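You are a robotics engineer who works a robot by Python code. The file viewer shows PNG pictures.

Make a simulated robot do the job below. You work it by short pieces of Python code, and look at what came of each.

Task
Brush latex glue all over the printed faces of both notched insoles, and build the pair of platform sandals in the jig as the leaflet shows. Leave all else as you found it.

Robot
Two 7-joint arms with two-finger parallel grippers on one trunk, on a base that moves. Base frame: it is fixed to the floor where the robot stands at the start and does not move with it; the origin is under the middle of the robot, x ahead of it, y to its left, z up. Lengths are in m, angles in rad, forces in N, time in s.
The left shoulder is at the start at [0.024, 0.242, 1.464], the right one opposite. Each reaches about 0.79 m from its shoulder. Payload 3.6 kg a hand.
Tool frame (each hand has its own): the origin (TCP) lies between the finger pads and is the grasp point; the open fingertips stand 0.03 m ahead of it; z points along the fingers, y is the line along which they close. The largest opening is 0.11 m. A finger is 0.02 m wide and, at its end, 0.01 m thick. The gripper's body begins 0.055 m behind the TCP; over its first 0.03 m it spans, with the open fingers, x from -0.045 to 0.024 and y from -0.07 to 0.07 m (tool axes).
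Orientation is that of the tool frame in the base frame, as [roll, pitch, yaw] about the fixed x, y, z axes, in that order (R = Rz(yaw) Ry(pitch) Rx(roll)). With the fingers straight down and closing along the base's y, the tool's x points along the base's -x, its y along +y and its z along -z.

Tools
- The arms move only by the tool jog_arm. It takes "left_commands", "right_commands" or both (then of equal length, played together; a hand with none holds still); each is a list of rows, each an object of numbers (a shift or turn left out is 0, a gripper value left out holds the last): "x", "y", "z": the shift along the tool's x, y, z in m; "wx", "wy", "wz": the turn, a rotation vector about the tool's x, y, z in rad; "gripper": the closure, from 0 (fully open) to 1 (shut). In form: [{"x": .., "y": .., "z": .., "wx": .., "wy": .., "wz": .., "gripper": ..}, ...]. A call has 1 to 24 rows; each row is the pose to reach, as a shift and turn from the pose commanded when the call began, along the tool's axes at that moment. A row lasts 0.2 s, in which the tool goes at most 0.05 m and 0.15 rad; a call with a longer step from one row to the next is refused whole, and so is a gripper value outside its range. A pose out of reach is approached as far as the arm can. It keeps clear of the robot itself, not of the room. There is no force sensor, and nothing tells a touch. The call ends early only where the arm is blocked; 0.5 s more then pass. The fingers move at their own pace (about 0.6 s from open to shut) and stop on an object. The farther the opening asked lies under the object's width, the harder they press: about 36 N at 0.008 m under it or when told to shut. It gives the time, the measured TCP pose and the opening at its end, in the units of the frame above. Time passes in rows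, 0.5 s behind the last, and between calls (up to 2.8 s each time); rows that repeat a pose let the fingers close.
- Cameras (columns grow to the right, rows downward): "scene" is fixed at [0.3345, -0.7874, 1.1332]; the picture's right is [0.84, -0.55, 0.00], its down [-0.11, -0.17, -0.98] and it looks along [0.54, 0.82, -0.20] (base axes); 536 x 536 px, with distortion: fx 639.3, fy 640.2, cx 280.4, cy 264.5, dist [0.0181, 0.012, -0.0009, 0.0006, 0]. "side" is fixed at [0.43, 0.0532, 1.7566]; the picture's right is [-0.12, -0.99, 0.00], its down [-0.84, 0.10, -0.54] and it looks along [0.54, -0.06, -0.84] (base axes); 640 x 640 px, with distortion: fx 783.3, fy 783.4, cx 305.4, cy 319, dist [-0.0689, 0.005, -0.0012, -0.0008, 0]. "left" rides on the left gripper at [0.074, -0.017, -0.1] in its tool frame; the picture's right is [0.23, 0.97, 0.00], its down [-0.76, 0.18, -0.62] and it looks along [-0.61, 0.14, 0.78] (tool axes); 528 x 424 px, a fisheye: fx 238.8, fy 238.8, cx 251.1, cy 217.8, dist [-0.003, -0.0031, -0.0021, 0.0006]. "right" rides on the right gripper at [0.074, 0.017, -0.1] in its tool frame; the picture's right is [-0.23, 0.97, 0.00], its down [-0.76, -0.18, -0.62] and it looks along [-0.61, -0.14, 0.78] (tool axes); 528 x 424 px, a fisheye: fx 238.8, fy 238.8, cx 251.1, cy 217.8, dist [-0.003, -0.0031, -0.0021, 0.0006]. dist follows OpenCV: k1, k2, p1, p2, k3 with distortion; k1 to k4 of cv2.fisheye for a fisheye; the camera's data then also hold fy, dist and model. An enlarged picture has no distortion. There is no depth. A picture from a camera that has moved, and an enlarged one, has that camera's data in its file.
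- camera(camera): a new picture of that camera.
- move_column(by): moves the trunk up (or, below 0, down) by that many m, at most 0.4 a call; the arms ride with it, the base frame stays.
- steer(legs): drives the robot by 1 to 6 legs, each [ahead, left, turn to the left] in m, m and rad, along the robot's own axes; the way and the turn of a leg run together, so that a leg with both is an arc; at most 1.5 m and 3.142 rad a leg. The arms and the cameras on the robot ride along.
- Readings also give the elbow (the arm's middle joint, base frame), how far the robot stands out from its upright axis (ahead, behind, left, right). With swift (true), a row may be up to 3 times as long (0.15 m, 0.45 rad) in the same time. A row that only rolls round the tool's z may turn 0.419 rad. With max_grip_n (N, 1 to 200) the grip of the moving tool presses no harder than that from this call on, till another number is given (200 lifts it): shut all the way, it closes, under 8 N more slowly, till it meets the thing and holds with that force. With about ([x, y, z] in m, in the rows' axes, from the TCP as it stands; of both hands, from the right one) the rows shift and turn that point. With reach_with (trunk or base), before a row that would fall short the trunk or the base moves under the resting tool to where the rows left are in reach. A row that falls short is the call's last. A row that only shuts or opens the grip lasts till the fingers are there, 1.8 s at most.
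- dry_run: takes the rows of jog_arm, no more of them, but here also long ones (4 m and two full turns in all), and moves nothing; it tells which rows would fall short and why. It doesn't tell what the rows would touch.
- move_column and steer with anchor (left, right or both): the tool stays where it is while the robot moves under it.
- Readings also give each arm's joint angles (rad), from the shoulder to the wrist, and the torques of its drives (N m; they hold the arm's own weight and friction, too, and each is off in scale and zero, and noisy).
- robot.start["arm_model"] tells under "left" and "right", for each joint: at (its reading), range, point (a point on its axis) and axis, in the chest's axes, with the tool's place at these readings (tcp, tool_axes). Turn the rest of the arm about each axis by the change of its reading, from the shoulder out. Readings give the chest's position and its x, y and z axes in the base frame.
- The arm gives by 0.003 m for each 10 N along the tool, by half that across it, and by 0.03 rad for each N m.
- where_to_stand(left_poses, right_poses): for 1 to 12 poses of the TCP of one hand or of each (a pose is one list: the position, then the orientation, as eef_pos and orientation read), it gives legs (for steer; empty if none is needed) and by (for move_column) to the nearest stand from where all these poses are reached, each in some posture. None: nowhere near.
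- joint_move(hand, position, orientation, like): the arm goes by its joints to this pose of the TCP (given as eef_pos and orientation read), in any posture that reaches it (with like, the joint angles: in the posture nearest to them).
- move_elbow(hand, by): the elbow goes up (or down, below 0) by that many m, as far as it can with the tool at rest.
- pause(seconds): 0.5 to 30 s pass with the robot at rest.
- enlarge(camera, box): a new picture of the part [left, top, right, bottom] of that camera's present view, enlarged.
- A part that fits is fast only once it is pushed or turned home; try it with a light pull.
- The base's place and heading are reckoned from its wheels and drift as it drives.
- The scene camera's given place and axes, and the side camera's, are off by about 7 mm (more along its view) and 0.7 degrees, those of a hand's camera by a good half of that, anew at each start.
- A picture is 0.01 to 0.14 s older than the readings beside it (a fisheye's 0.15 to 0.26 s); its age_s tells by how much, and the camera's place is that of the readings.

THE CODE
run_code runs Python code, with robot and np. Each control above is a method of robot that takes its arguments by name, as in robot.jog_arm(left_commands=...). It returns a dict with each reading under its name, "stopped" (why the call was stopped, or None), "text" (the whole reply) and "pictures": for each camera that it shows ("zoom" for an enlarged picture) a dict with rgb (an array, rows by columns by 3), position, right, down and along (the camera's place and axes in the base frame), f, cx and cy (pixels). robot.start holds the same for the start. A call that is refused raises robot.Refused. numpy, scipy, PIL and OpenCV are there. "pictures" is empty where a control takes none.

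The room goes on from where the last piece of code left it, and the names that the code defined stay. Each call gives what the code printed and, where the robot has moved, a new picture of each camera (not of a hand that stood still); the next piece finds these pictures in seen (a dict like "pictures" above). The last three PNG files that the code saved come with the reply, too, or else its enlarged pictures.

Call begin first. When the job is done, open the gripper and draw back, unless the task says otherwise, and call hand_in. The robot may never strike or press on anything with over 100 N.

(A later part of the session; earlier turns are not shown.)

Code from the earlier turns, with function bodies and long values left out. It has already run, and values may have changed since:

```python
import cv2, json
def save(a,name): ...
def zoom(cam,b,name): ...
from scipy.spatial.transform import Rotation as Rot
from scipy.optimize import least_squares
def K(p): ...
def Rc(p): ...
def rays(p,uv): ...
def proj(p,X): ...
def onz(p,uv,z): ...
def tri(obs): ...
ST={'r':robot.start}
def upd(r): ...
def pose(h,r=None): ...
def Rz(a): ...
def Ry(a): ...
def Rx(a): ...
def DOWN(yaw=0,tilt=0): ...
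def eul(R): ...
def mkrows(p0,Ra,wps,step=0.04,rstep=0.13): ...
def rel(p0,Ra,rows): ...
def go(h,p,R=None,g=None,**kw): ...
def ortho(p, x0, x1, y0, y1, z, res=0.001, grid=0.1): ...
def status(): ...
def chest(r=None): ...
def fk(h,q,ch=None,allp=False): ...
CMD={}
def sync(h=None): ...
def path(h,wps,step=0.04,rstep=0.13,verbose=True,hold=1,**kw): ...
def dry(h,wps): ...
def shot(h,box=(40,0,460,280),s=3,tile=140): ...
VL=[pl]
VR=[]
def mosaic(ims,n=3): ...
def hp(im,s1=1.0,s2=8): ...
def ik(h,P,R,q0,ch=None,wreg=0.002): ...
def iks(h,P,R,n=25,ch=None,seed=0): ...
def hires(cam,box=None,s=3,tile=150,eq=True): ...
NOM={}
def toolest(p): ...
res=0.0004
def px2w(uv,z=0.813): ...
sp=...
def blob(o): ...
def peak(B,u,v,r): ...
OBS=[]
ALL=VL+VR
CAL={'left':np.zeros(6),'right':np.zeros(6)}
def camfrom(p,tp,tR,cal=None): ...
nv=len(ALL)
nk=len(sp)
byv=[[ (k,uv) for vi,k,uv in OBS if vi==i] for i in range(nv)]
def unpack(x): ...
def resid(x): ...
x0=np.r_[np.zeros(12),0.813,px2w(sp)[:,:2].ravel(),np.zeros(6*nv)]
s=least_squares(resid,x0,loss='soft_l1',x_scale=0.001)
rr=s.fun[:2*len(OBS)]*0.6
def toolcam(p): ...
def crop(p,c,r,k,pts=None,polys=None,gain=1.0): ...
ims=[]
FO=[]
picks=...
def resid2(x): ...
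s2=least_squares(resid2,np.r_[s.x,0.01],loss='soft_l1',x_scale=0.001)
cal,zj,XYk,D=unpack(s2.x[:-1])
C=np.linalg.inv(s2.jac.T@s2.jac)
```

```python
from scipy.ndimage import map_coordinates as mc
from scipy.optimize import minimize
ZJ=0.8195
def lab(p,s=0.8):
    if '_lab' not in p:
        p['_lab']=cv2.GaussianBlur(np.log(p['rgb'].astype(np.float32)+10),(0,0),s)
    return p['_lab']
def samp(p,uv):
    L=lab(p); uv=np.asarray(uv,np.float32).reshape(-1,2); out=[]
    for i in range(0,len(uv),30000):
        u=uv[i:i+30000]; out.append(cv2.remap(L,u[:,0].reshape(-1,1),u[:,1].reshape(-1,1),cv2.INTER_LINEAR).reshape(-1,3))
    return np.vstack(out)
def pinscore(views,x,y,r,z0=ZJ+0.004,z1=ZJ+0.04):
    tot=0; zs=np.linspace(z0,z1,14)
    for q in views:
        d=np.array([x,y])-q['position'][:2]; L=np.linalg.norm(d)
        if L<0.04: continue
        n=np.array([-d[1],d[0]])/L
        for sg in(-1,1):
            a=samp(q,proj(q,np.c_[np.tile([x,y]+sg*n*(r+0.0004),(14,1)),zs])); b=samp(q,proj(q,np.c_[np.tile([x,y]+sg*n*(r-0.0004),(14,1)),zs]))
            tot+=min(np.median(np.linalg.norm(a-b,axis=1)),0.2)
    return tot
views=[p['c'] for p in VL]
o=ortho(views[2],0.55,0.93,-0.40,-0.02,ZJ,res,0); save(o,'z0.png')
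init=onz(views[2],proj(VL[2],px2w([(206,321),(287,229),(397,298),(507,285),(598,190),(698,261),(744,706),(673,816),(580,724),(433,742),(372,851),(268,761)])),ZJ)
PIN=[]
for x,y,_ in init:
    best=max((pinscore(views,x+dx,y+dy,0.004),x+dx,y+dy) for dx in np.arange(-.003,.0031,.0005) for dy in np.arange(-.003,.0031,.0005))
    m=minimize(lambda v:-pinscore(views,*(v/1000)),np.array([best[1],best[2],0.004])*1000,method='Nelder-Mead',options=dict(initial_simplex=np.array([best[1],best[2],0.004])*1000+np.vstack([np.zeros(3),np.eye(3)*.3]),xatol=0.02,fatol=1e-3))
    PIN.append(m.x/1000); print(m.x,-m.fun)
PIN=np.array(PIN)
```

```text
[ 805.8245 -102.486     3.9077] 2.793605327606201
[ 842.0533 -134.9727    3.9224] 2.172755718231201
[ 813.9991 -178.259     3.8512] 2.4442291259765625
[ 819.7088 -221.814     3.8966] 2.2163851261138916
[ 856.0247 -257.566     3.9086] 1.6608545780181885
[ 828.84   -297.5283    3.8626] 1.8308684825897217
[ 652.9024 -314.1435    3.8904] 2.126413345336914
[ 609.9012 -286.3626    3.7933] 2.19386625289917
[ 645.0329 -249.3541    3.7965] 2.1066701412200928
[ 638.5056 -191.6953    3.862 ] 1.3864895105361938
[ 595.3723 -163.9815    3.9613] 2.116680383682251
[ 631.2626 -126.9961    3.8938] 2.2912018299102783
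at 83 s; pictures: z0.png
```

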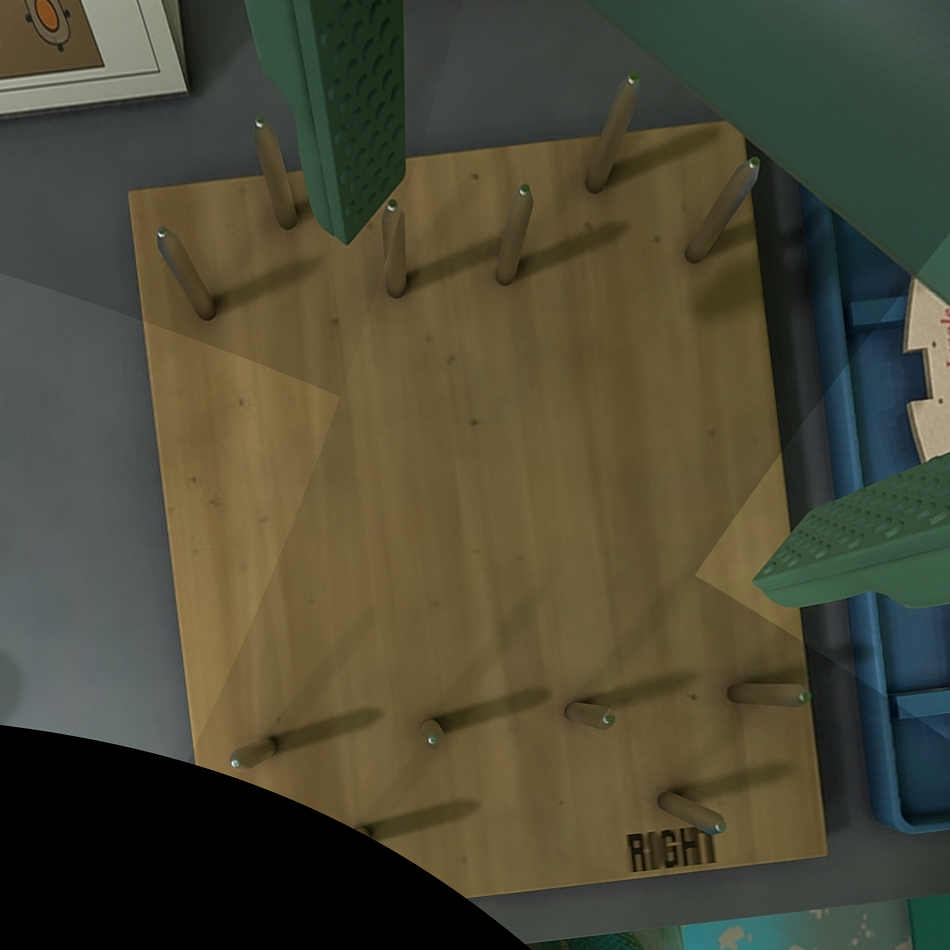

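```python
pairs=[(0,5),(1,4),(2,3),(11,6),(10,7),(9,8)]
dd=sum(PIN[a,:2]-PIN[b,:2] for a,b in pairs); yawJ=np.arctan2(dd[1],dd[0])-np.pi/2
cJ=(PIN[1,:2]+PIN[4,:2]+PIN[10,:2]+PIN[7,:2])/4
TJ=np.array([cJ[0],cJ[1],yawJ]); print(TJ)
def J2W(P,T=None):
    T=TJ if T is None else T; P=np.asarray(P,float); return P@Rz(T[2]).T+np.array([T[0],T[1],0])
def W2J(P,T=None):
    T=TJ if T is None else T; P=np.asarray(P,float); return (P-np.array([T[0],T[1],0]))@Rz(T[2])
pj=W2J(np.c_[PIN[:,:2],np.full(12,ZJ)])
for a,b in pairs: print(pj[a,:2]*1000,pj[b,:2]*1000)
KN=W2J(np.c_[XYk,np.full(nk,ZJ)])
def toJ(q,T=None):
    T=TJ if T is None else T
    o=dict(q); o['position']=W2J(q['position'],T); R=Rz(T[2]).T@Rc(q); o['right'],o['down'],o['along']=R.T
    if 'tp' in q: o['tp']=(W2J(q['tp'][0],T),Rz(T[2]).T@q['tp'][1])
    return o
VJ=[toJ(p['c']) for p in ALL]
def pinpolys(q,pins,zt=ZJ+0.042,ztip=ZJ+0.05,r=0.004):
    out=[]; a=np.linspace(0,2*np.pi,24)
    for x,y in pins[:,:2]:
        for z,rr in((ZJ,r),(zt,r),(ztip,0.0015)):
            out.append(proj(q,np.c_[x+rr*np.cos(a),y+rr*np.sin(a),np.full(24,z)]))
    return out
q=VJ[4]
ims=[crop(q,proj(q,[[*pj[i,:2],ZJ+0.025]])[0],70,3.5,polys=pinpolys(q,pj)) for i in (0,2,3,6,9,11)]
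save(mosaic(ims),'z0.png')
save(ortho(VJ[2],-0.17,0.17,-0.15,0.15,ZJ,0.0004,0.05),'z1.png')
```

```text
[ 0.7258 -0.2107  0.1167]
[92.0453 98.1849] [ 92.1937 -98.2106]
[124.2449  61.7008] [123.8467 -61.6855]
[91.3414 21.9755] [ 91.9407 -21.9481]
[-84.1831  94.1674] [-84.4818 -94.2267]
[-124.1358   61.6125] [-123.9557  -61.6278]
[-84.5229  29.0649] [-84.7538 -28.9617]
at 83 s; pictures: z0.png, z1.png
```

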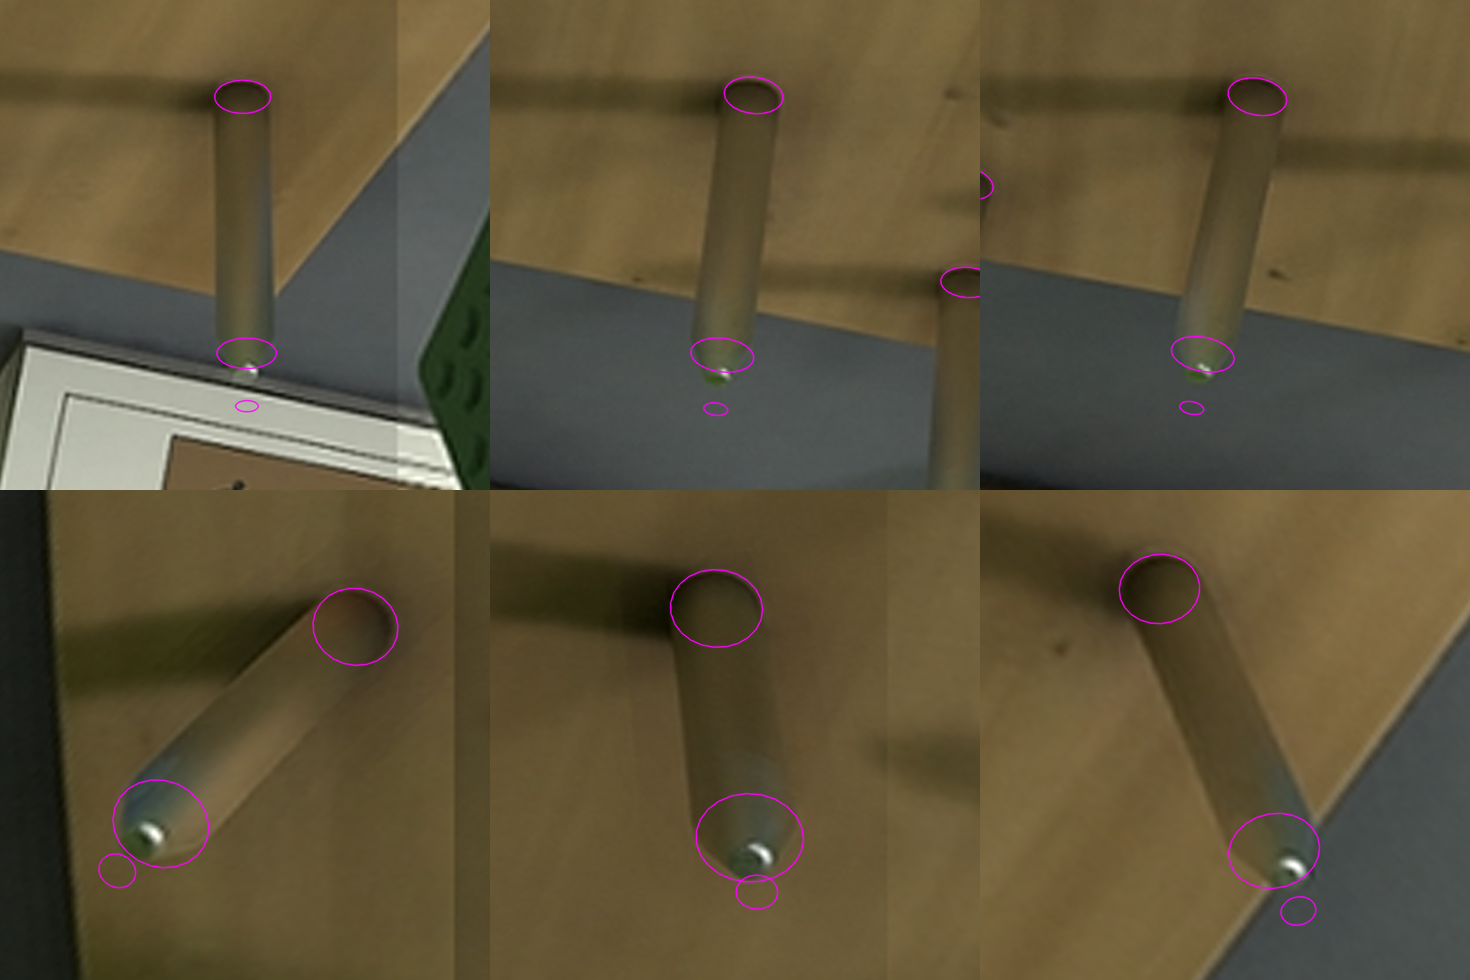

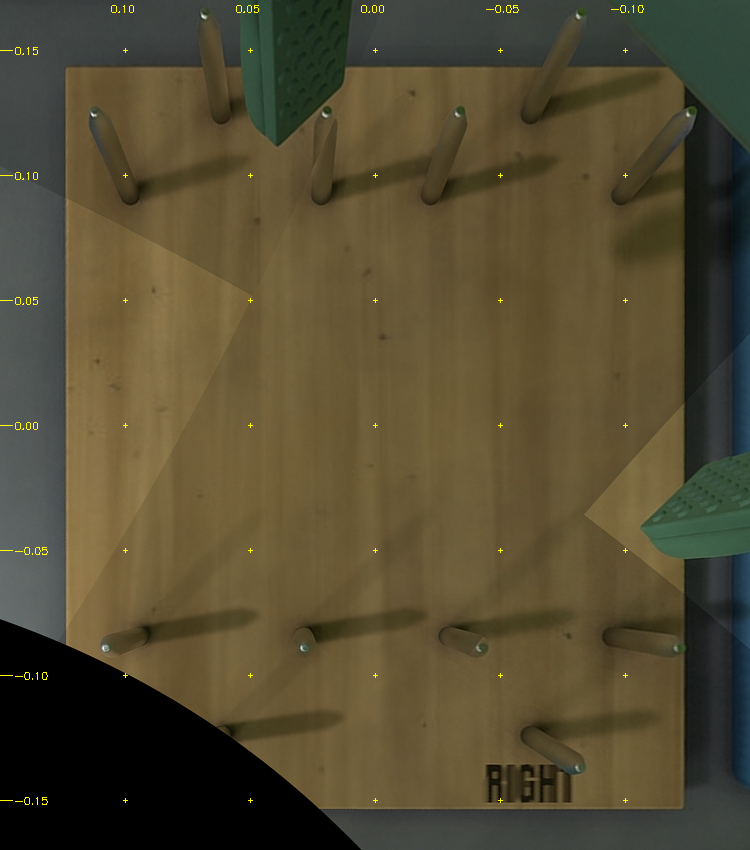

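```python
PJ=np.array([[92.1,98.2],[124.05,61.7],[91.6,22.0],[-84.6,29.0],[-124.05,61.6],[-84.3,94.2]])/1000
PINS=np.vstack([PJ,PJ*[1,-1]])
def gJ(h,P,R=None,g=None,**kw): return pJ(h,[(P,R,g)],**kw)
def cvt(wps): return [(J2W(w[0]),None if w[1] is None else Rz(TJ[2])@w[1],*w[2:]) for w in wps]
def pJ(h,wps,**kw):
    kw['verbose']=False; r=path(h,cvt(wps),**kw)
    pm,Rm=pose(h); p0,Ra=CMD[h]
    print(h,'J',W2J(pm),'err mm',np.round((pm-p0)@Rz(TJ[2])*1000,1),'rot',np.round(Rot.from_matrix(Rm@Ra.T).as_rotvec()@Rz(TJ[2]),3),'w',r[h+'_gripper_width'],'elb z',r[h+'_elbow'][2],'t',r['clock'])
    return r
def dJ(h,wps): return dry(h,cvt(wps))
def cur(h): return W2J(CMD[h][0]),Rz(TJ[2]).T@CMD[h][1]
def look(h,box=(40,0,460,280),s=3,tile=140,eq=True):
    p=hires(h,list(box),s=s,tile=tile,eq=eq); p['cmd']=CMD[h]; p['chest']=chest(); p['te']=toolest(p)
    return toJ(camfrom(p,*p['te']))
def column(by,anchor=None):
    kw={'anchor':anchor} if anchor else {}
    r=upd(robot.move_column(by=by,**kw))
    for h in('left','right'):
        if anchor not in(h,'both') or np.linalg.norm(pose(h)[0]-CMD[h][0])>0.004: sync(h)
    print('column',r['stopped'],r['chest position'],'L',W2J(pose('left')[0]),'R',W2J(pose('right')[0]),'elb',r['left_elbow'][2],r['right_elbow'][2], [l for l in r['text'].split('\n') if 'short' in l])
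    return r
def baseJ():
    b=ST['r']['robot x, y, heading']; return np.r_[W2J([b[0],b[1],0])[:2],b[2]-TJ[2]]
print(baseJ())
TV=[]
gJ('right',(0.0,-0.25,0.98),DOWN(0,-0.15),hold=3); TV.append(look('right'))
gJ('right',(0.0,-0.42,0.98),DOWN(0,-0.15),hold=3); TV.append(look('right'))
print(dJ('right',[((0.0,-0.55,0.98),DOWN(0,-0.15))]))
print(dJ('right',[((0.18,-0.45,1.0),DOWN(0,-0.4))]))
save(ortho(TV[0],-0.17,0.42,-0.72,-0.10,0.815,0.0006,0.05),'z0.png')
save(ortho(TV[1],-0.17,0.42,-0.72,-0.10,0.815,0.0006,0.05),'z1.png')
```

```text
[-0.5067 -0.0482 -0.0207]
right J [-0.0007 -0.2511  0.9808] err mm [-0.7 -1.1  0.8] rot [ 0.003 -0.     0.   ] w 0.1101 elb z 1.1581 t 85.0
right J [-0.001  -0.4185  0.9796] err mm [-1.   1.5 -0.4] rot [ 0.003 -0.     0.   ] w 0.1101 elb z 1.1836 t 86.7
every row is in reach
right hand would fall short: row 1 (row 1: the arm is stretched; short by 0.036 m and 0.052 rad; the last pose is in reach with the trunk moved by -0.2 m; with reach_with the robot looks for a place from which the rows are in reach)
at 87 s; pictures: scene, right, side, z0.png, z1.png
```

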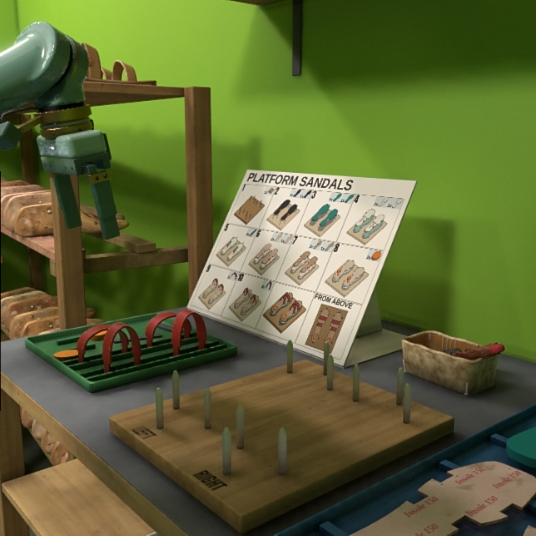

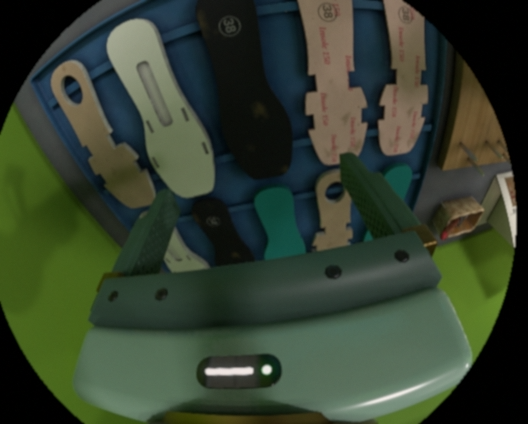

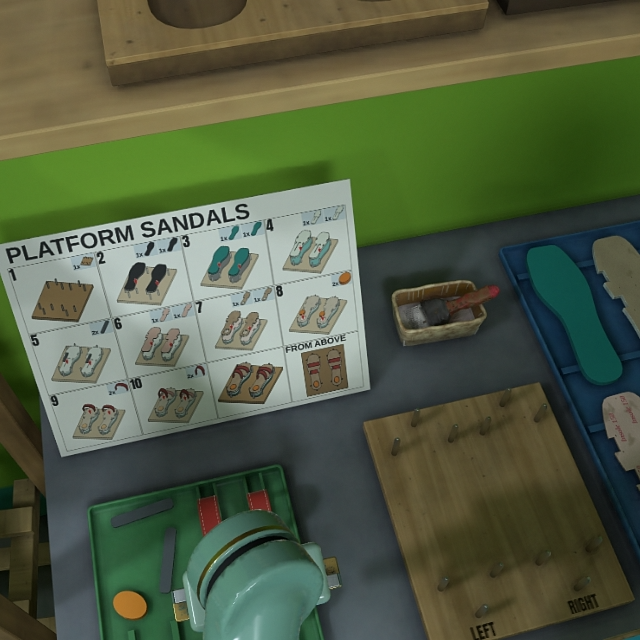

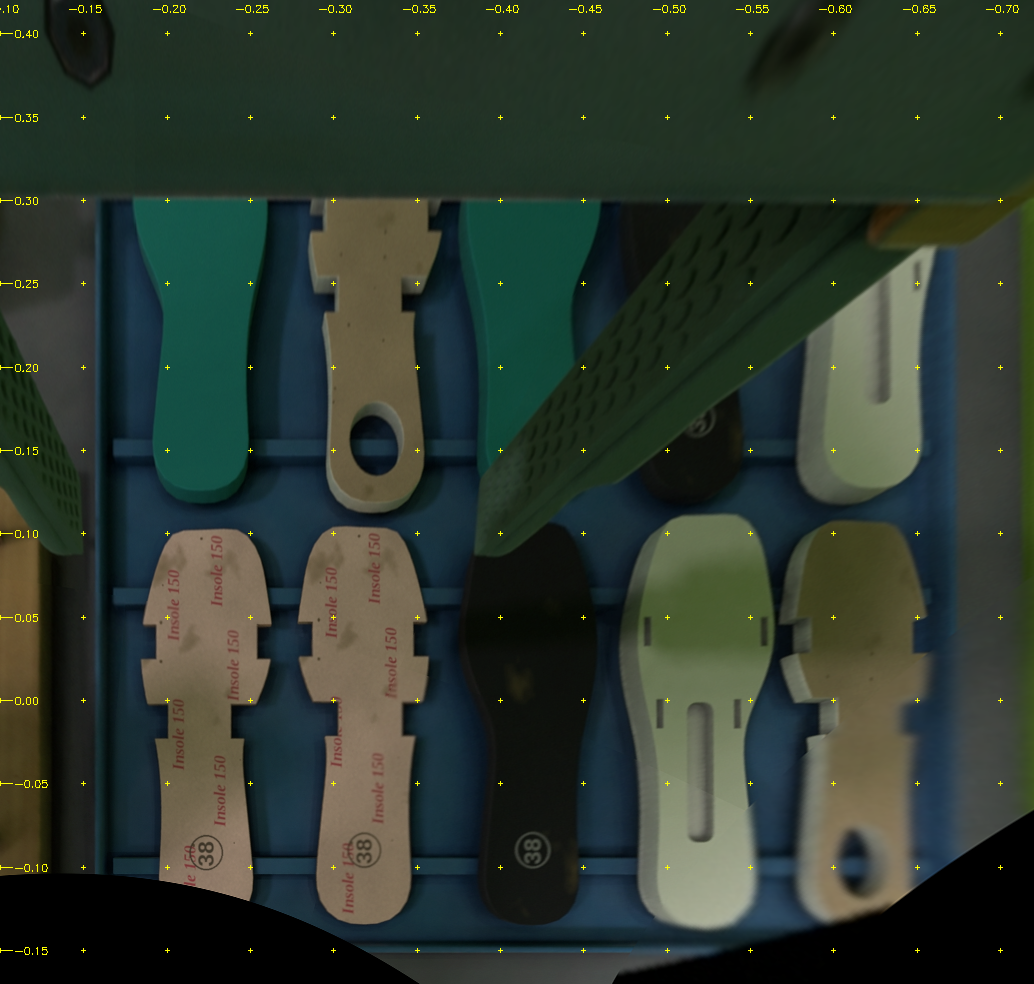

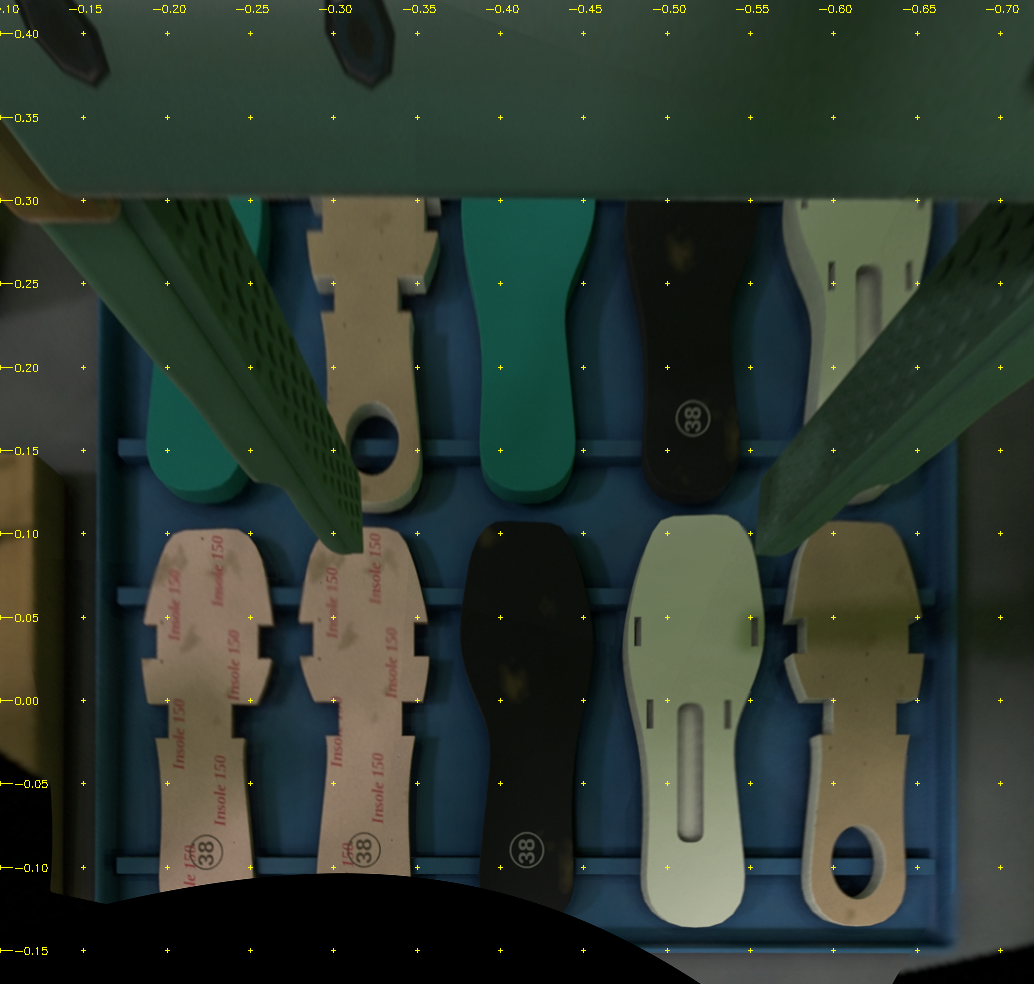

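```python
gJ('left',(-0.05,0.27,1.02),DOWN(0,-0.6))
gJ('right',(0.05,-0.40,0.97),DOWN(0,-0.45))
column(-0.17,'both')
status()
for w in [((0.22,-0.45,0.96),DOWN(0,-0.4)),((0.22,-0.28,0.96),DOWN(0,-0.4)),((0.24,-0.06,0.98),DOWN(0,-0.4))]: print(dJ('right',[w]))
```

```text
left J [-0.0504  0.27    1.0226] err mm [-0.4  0.   2.6] rot [ 0.005  0.002 -0.006] w 0.11 elb z 1.0763 t 88.1
right J [ 0.0491 -0.3987  0.9699] err mm [-0.9  1.3 -0.1] rot [-0.001  0.003  0.002] w 0.1101 elb z 1.1637 t 89.2
column None [0.2799, -0.3116, 1.1851] L [-0.0509  0.2698  1.0221] R [ 0.051  -0.3998  0.9697] elb 0.9742 1.0547 []
clock 92.4
left_eef_pos [0.6439, 0.0513, 1.0221]
left_joint angles [0.524, 0.724, -0.031, 2.353, 1.717, -2.489, 1.517]
left_elbow [0.3642, 0.148, 0.9742]
right_eef_pos [0.823, -0.6019, 0.9697]
right_joint angles [0.944, 0.908, -0.628, 1.789, 1.518, -1.861, 1.133]
right_elbow [0.511, -0.7673, 1.0547]
trunk travel left (down, up) [-0.295, 0.468]
robot x, y, heading [0.2282, -0.3176, 0.096]
stands out [0.586, 0.314, 0.524, 0.555]
chest position [0.2799, -0.3116, 1.1851]
chest axes [[0.9833, 0.1039, -0.1497], [-0.1051, 0.9945, 0.0], [0.1488, 0.0157, 0.9887]]
every row is in reach
every row is in reach
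right hand would fall short: row 1 (row 1: the arm is stretched; short by 0.054 m and 0.0 rad; the last pose is in reach with the trunk moved by -0.15 m; with reach_with the robot looks for a place from which the rows are in reach)
at 92 s; pictures: scene, right, left, side
```

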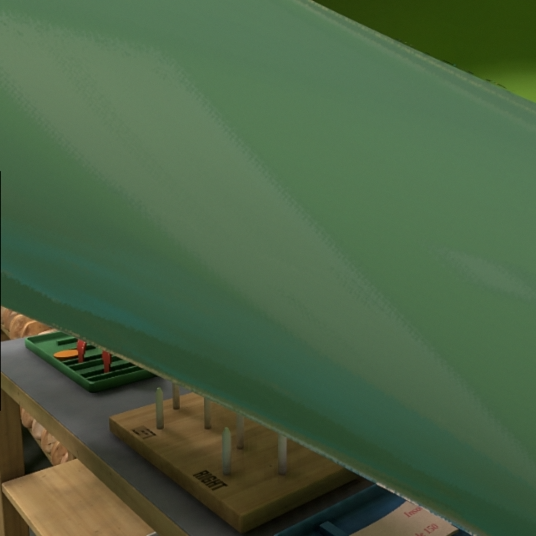

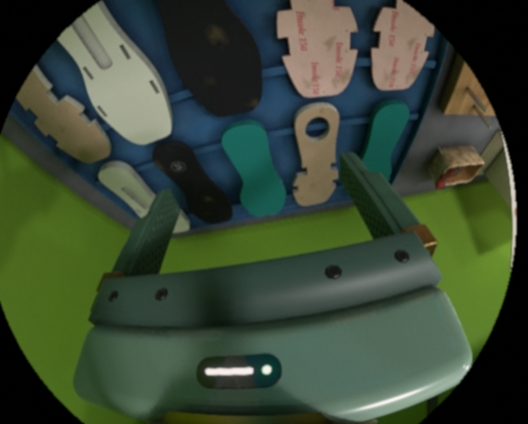

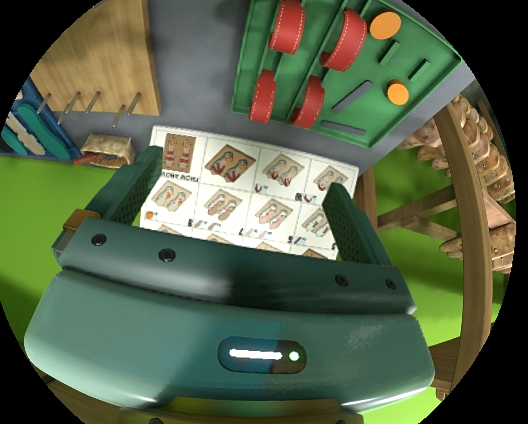

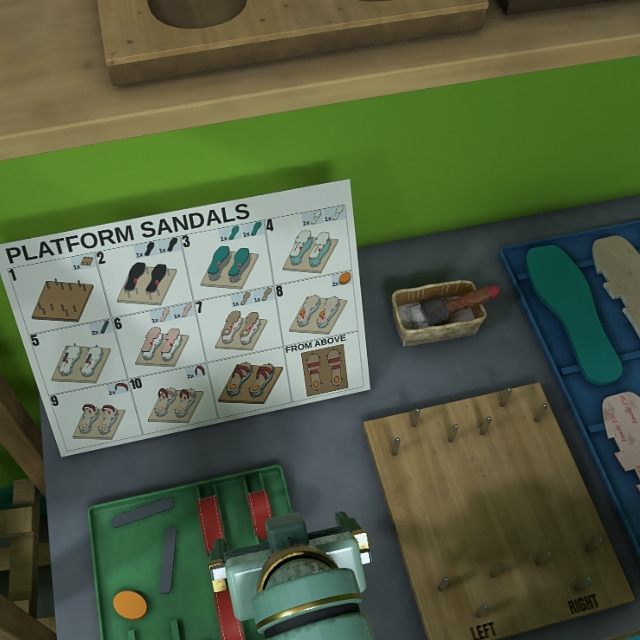

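```python
for P,R in [((0.20,-0.54,0.96),DOWN(0,-0.4)),((0.22,-0.40,0.96),DOWN(0,-0.35)),((0.22,-0.26,0.96),DOWN(0,-0.35)),((0.22,-0.13,0.97),DOWN(0.2,-0.45))]:
    t=dJ('right',[(P,R)]); print(t)
    if 'every' in t:
        gJ('right',P,R,hold=3); TV.append(look('right'))
print(len(TV))
save(ortho(TV[2],0.08,0.42,-0.72,-0.15,0.82,0.0005,0.05),'z0.png')
save(ortho(TV[-2],0.08,0.42,-0.60,-0.0,0.82,0.0005,0.05),'z1.png')
save(TV[-1]['rgb'][100:800,500:1400],'z2.png')
```

```text
right hand would fall short: row 1 (row 1: the arm is stretched; short by 0.013 m and 0.0 rad; the last pose is in reach with the trunk moved by -0.05 m; with reach_with the robot looks for a place from which the rows are in reach)
every row is in reach
right J [ 0.2202 -0.3989  0.9605] err mm [0.2 1.1 0.5] rot [-0.002  0.003  0.001] w 0.1101 elb z 1.149 t 94.7
every row is in reach
right J [ 0.2188 -0.2598  0.96  ] err mm [-1.2  0.2  0. ] rot [-0.002  0.003  0.001] w 0.1101 elb z 1.1178 t 96.2
every row is in reach
right J [ 0.2199 -0.1291  0.9694] err mm [-0.1  0.9 -0.6] rot [-0.     0.003  0.001] w 0.1101 elb z 1.1225 t 97.6
5
at 98 s; pictures: scene, right, side, z0.png, z1.png, z2.png
```

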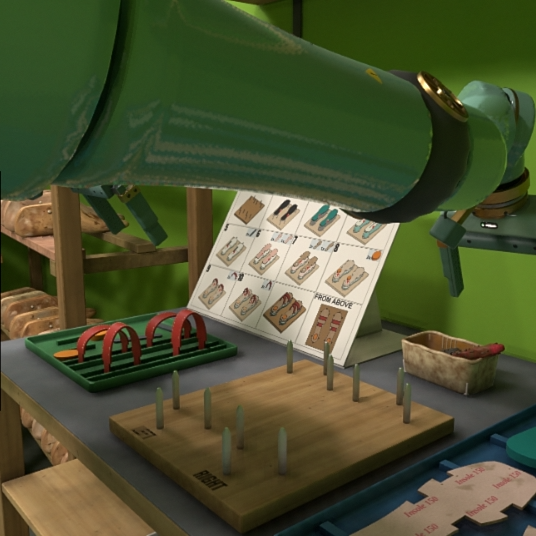

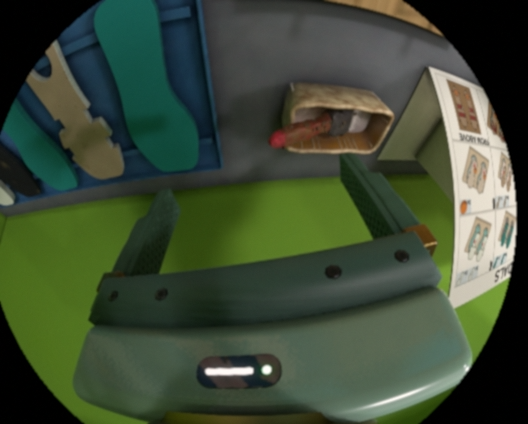

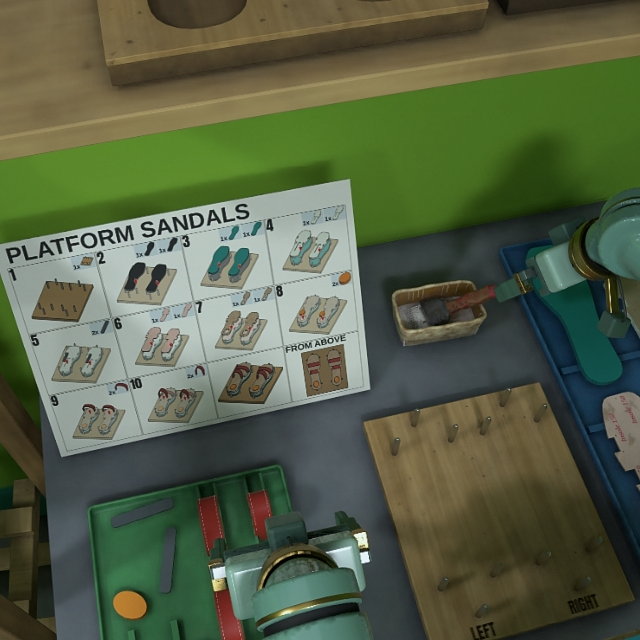

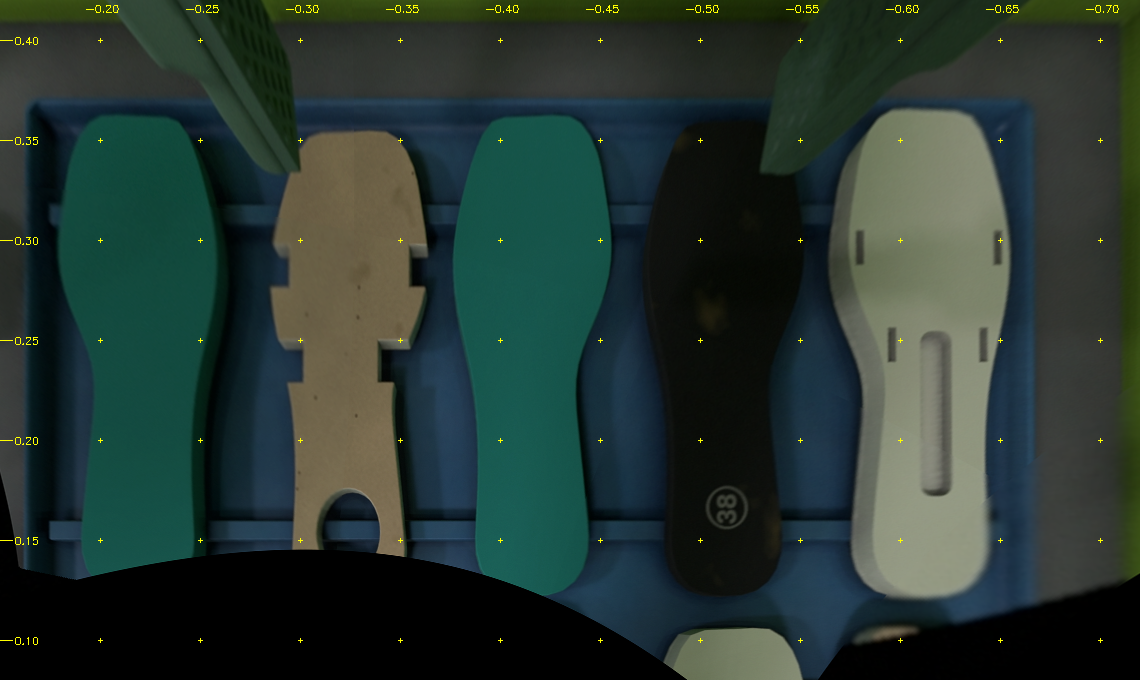

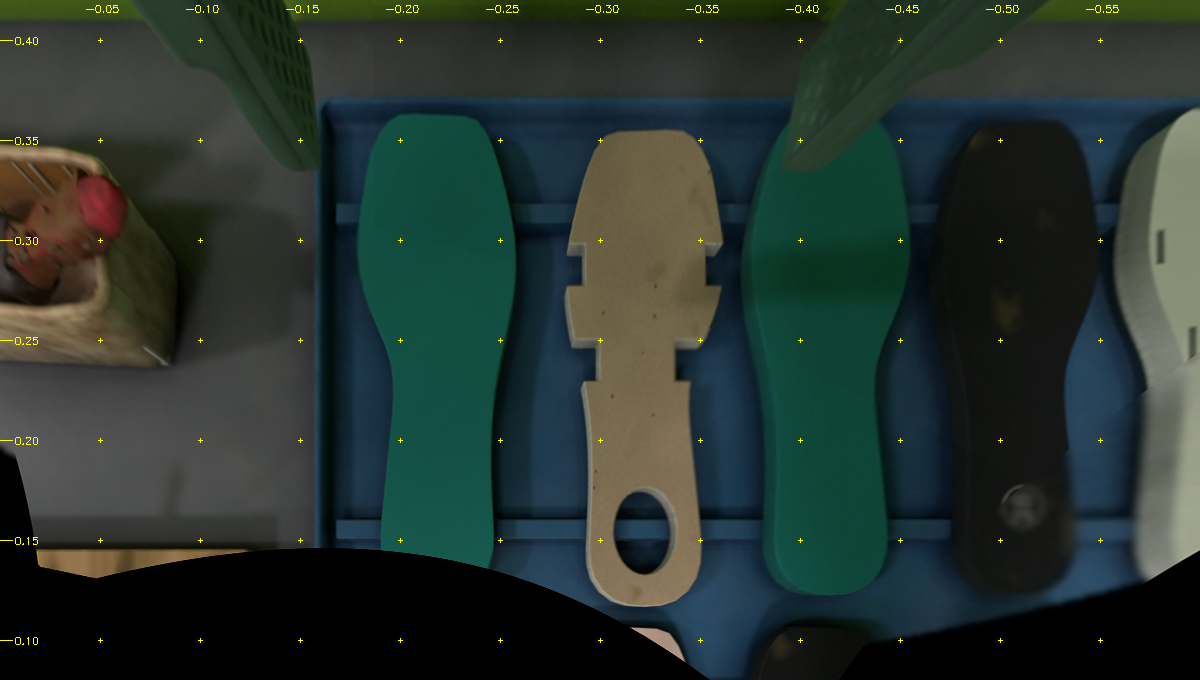

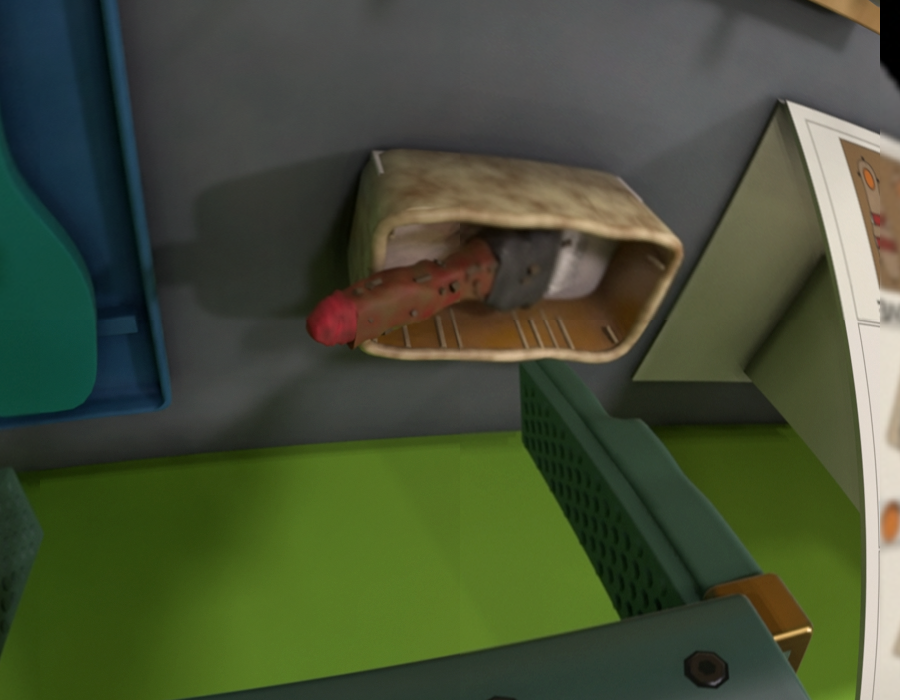

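```python
ps=hires('side',[0,180,640,640],s=3,tile=215); pc=hires('scene',[0,260,536,536],s=3,tile=180)
qs,qc=toJ(ps),toJ(pc)
tips=np.c_[PINS,np.full(12,ZJ+0.045)]
cor=np.array([[.143,.1235,ZJ],[.143,-.1235,ZJ],[-.153,-.1235,ZJ],[-.153,.1235,ZJ]])
def draw(q,pts,box,k=1):
    im=q['rgb'].copy()
    for i,u in enumerate(proj(q,pts)):
        if abs(u).max()<5000:
            cv2.drawMarker(im,(int(round(u[0])),int(round(u[1]))),(255,0,255),cv2.MARKER_CROSS,7,1); cv2.putText(im,str(i),(int(u[0])+4,int(u[1])-4),0,0.4,(255,255,0),1)
    im=im[box[1]:box[3],box[0]:box[2]]
    return cv2.resize(im,None,fx=k,fy=k,interpolation=cv2.INTER_CUBIC) if k!=1 else im
save(draw(qs,np.vstack([tips,cor]),[1000,1100,1920,1920]),'z0.png')
save(draw(qc,np.vstack([tips,cor]),[300,980,1400,1608]),'z1.png')
```

```text
at 98 s; pictures: z0.png, z1.png
```

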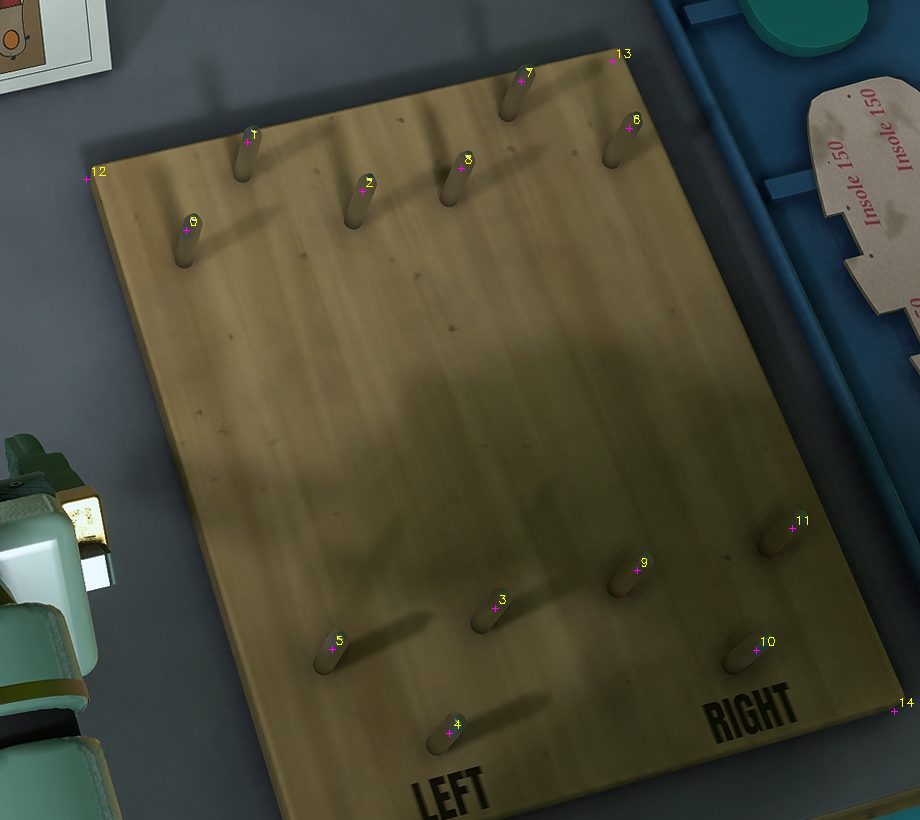

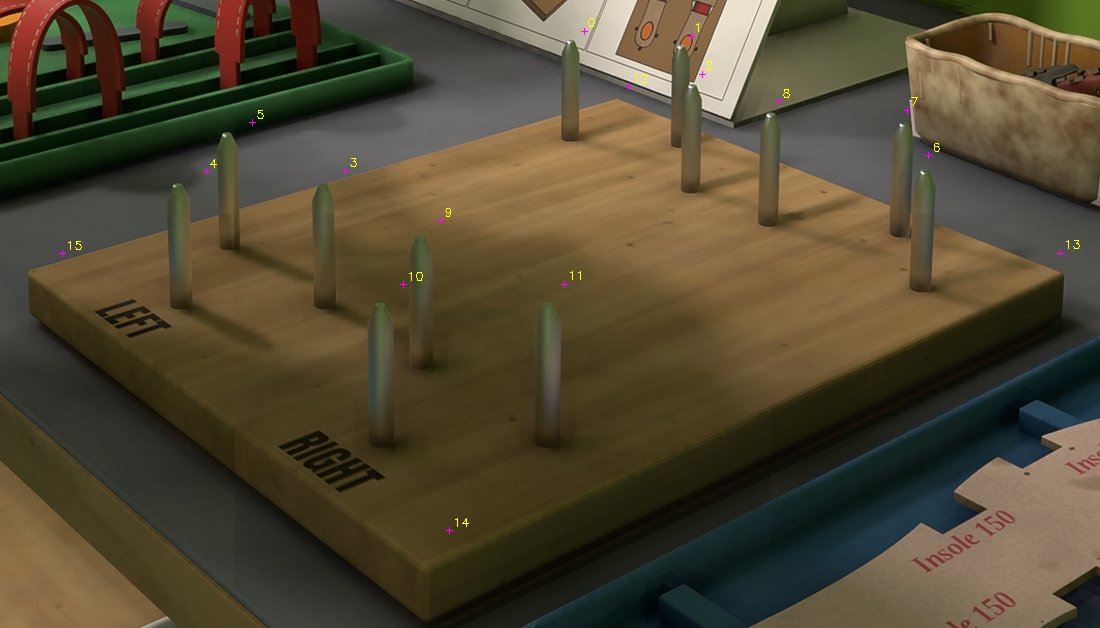

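```python
def adj(q,d):
    o=dict(q); o['position']=np.array(q['position'])+d[:3]; R=Rot.from_rotvec(d[3:]).as_matrix()@Rc(q); o['right'],o['down'],o['along']=R.T; return o
def pnp(q,X,uv,sp_=0.015,sr=0.02,sig=0.7):
    s=least_squares(lambda d:np.r_[((proj(adj(q,d),X)-uv)/sig).ravel(),d[:3]/sp_,d[3:]/sr],np.zeros(6),loss='soft_l1',x_scale=0.001)
    e=np.linalg.norm(s.fun[:-6].reshape(-1,2),axis=1)*sig
    return adj(q,s.x),s.x,e
def findknots(q,rad=6,thr=0.003,KNs=None):
    KNs=KN if KNs is None else KNs
    o=ortho(q,-0.17,0.17,-0.15,0.15,ZJ,res,0); B=blob(o); X=[];U=[]
    for k in KNs:
        pk=peak(B,(0.15-k[1])/res,(0.17-k[0])/res,rad)
        if pk and pk[2]>thr:
            X.append(k); U.append(proj(q,[[0.17-pk[1]*res,0.15-pk[0]*res,ZJ]])[0])
    return np.array(X),np.array(U)
uvc=np.array([(571,41),(681,45),(693,85),(322,184),(177,185),(227,134),(925,171),(904,124),(771,113),(420,238),(379,305),(547,305)])+[300,980]
qc1,d,e=pnp(qc,tips,uvc); print(d,e)
X,U=findknots(qc1,thr=0.002); qc2,d,e=pnp(qc,np.vstack([tips,X]),np.vstack([uvc,U])); print(d,e)
uvs=np.array([(90,168),(620,49),(904,699)])+[1000,1100]
qs1,d,e=pnp(qs,cor[:3],uvs); print(d,e)
X,U=findknots(qs1); qs2,d,e=pnp(qs,X,U); print(d,e)
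save(draw(qs2,np.vstack([tips,cor]),[1000,1100,1920,1920]),'z0.png')
save(draw(qc2,np.vstack([tips,cor]),[300,980,1400,1608]),'z1.png')
```

```text
[ 0.0174  0.0161 -0.0064 -0.0007 -0.006  -0.0021] [1.1678 0.7516 1.0361 1.118  0.2901 0.2673 0.9175 0.5511 1.1957 0.8477 0.1302 0.0705]
[ 0.0168  0.0162 -0.0071  0.0003 -0.0068 -0.0031] [0.6463 1.3256 1.5813 1.4954 0.4245 0.3955 0.5974 0.664  1.6948 0.7372 0.1993 0.1924 0.5888 0.7692 0.3831 0.5285 0.0477 0.2917 0.2742 0.1552 0.2046 1.4619
 0.2962 0.3661 0.425  0.2835 0.1665 0.0985]
[-0.0115 -0.011  -0.0061  0.0124 -0.0085  0.0043] [0.5059 0.7038 0.2961]
[-0.0055  0.004  -0.0054 -0.0002 -0.0025 -0.0004] [0.0772 0.2126 0.2465 0.3105 0.339  0.2831 0.55   0.5096 0.4964 0.9163 0.0949 0.6429 0.3304 0.7606 0.7596 0.5964]
at 98 s; pictures: z0.png, z1.png
```

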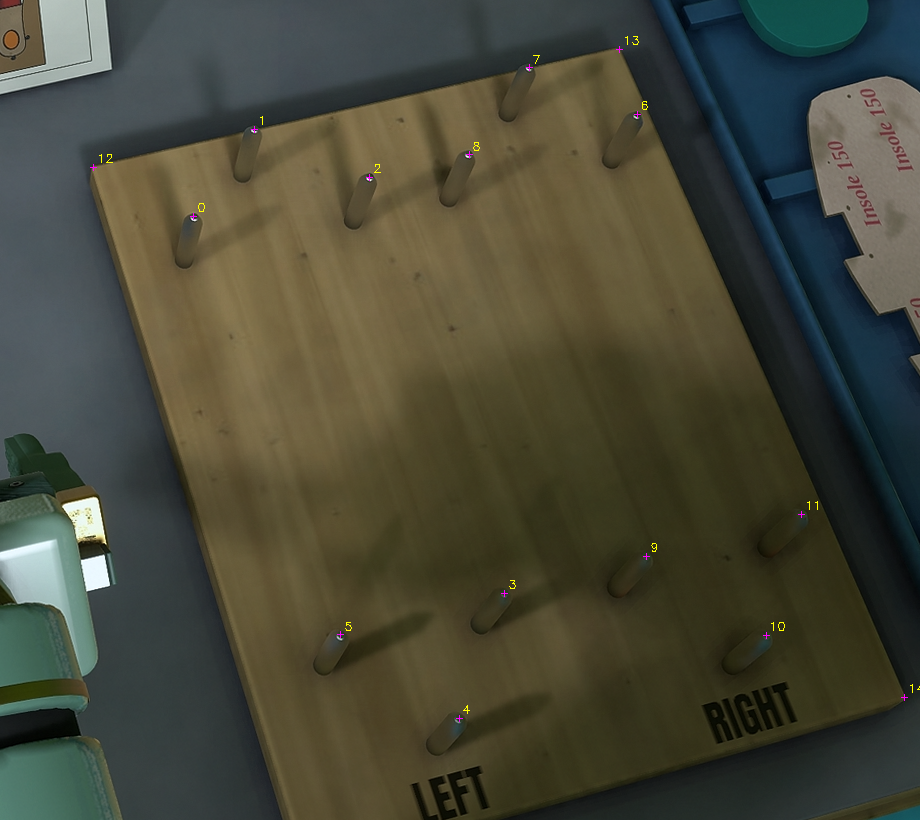

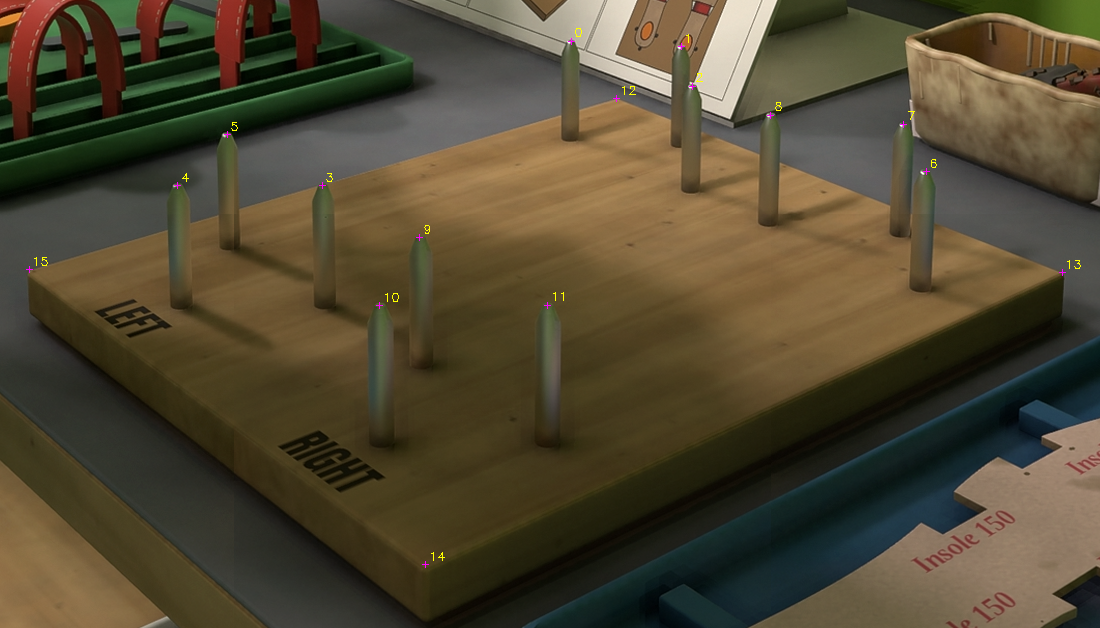

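```python
FIX={'side':qs2,'scene':qc2}
def setpose(p,q):
    o=dict(p); 
    for k in('position','right','down','along'): o[k]=np.array(q[k])
    o.pop('_lab',None); return o
def fixed(cam,box,s=3,tile=200): return setpose(hires(cam,box,s=s,tile=tile),FIX[cam])
def fz(cam,P,rad):
    q=FIX[cam]; u=(proj(q,[P])[0]+.5)/q['s']-.5; r=rad/np.linalg.norm(np.array(P)-q['position'])*q['f']/q['s']
    N=640 if cam=='side' else 536; r=min(r,N/2)
    u=np.clip(u,r,N-r)
    z=robot.enlarge(camera=cam,box=[int(u[0]-r),int(u[1]-r),int(u[0]+r),int(u[1]+r)])['pictures']['zoom']
    return setpose(z,q)
def hz(h,P,rad):
    b=robot.camera(camera=h)['pictures'][h]; p=dict(b); p.update(cam=h,tool=pose(h),q=ST['r'][h+'_joint angles'],chest=chest()); p['te']=toolest(p)
    q=toJ(camfrom(p,*p['te'])); u=proj(q,[P])[0]; r=rad/np.linalg.norm(np.array(P)-q['position'])*q['f']
    bb=[int(max(0,u[0]-r)),int(max(0,u[1]-r)),int(min(528,u[0]+r)),int(min(424,u[1]+r))]
    z=robot.enlarge(camera=h,box=bb)['pictures']['zoom']; o=setpose(z,q); o['tp']=q['tp']; o['cam']=h; return o
def up(q,k=2):
    o=dict(q); o.pop('_lab',None); o['rgb']=cv2.resize(q['rgb'],None,fx=k,fy=k,interpolation=cv2.INTER_CUBIC); o['f']=q['f']*k; o['fy']=q.get('fy',q['f'])*k; o['cx']=(q['cx']+.5)*k-.5; o['cy']=(q['cy']+.5)*k-.5; return o
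B1=up(fz('side',(0.28,-0.03,0.84),0.09),1.5); B2=up(fz('scene',(0.28,-0.03,0.84),0.09),1.8); B3=up(hz('right',(0.28,-0.04,0.84),0.075),1.8)
save(B1['rgb'],'z0.png'); save(B2['rgb'],'z1.png'); save(np.clip(B3['rgb']*1.3,0,255),'z2.png')
```

```text
at 98 s; pictures: z0.png, z1.png, z2.png
```

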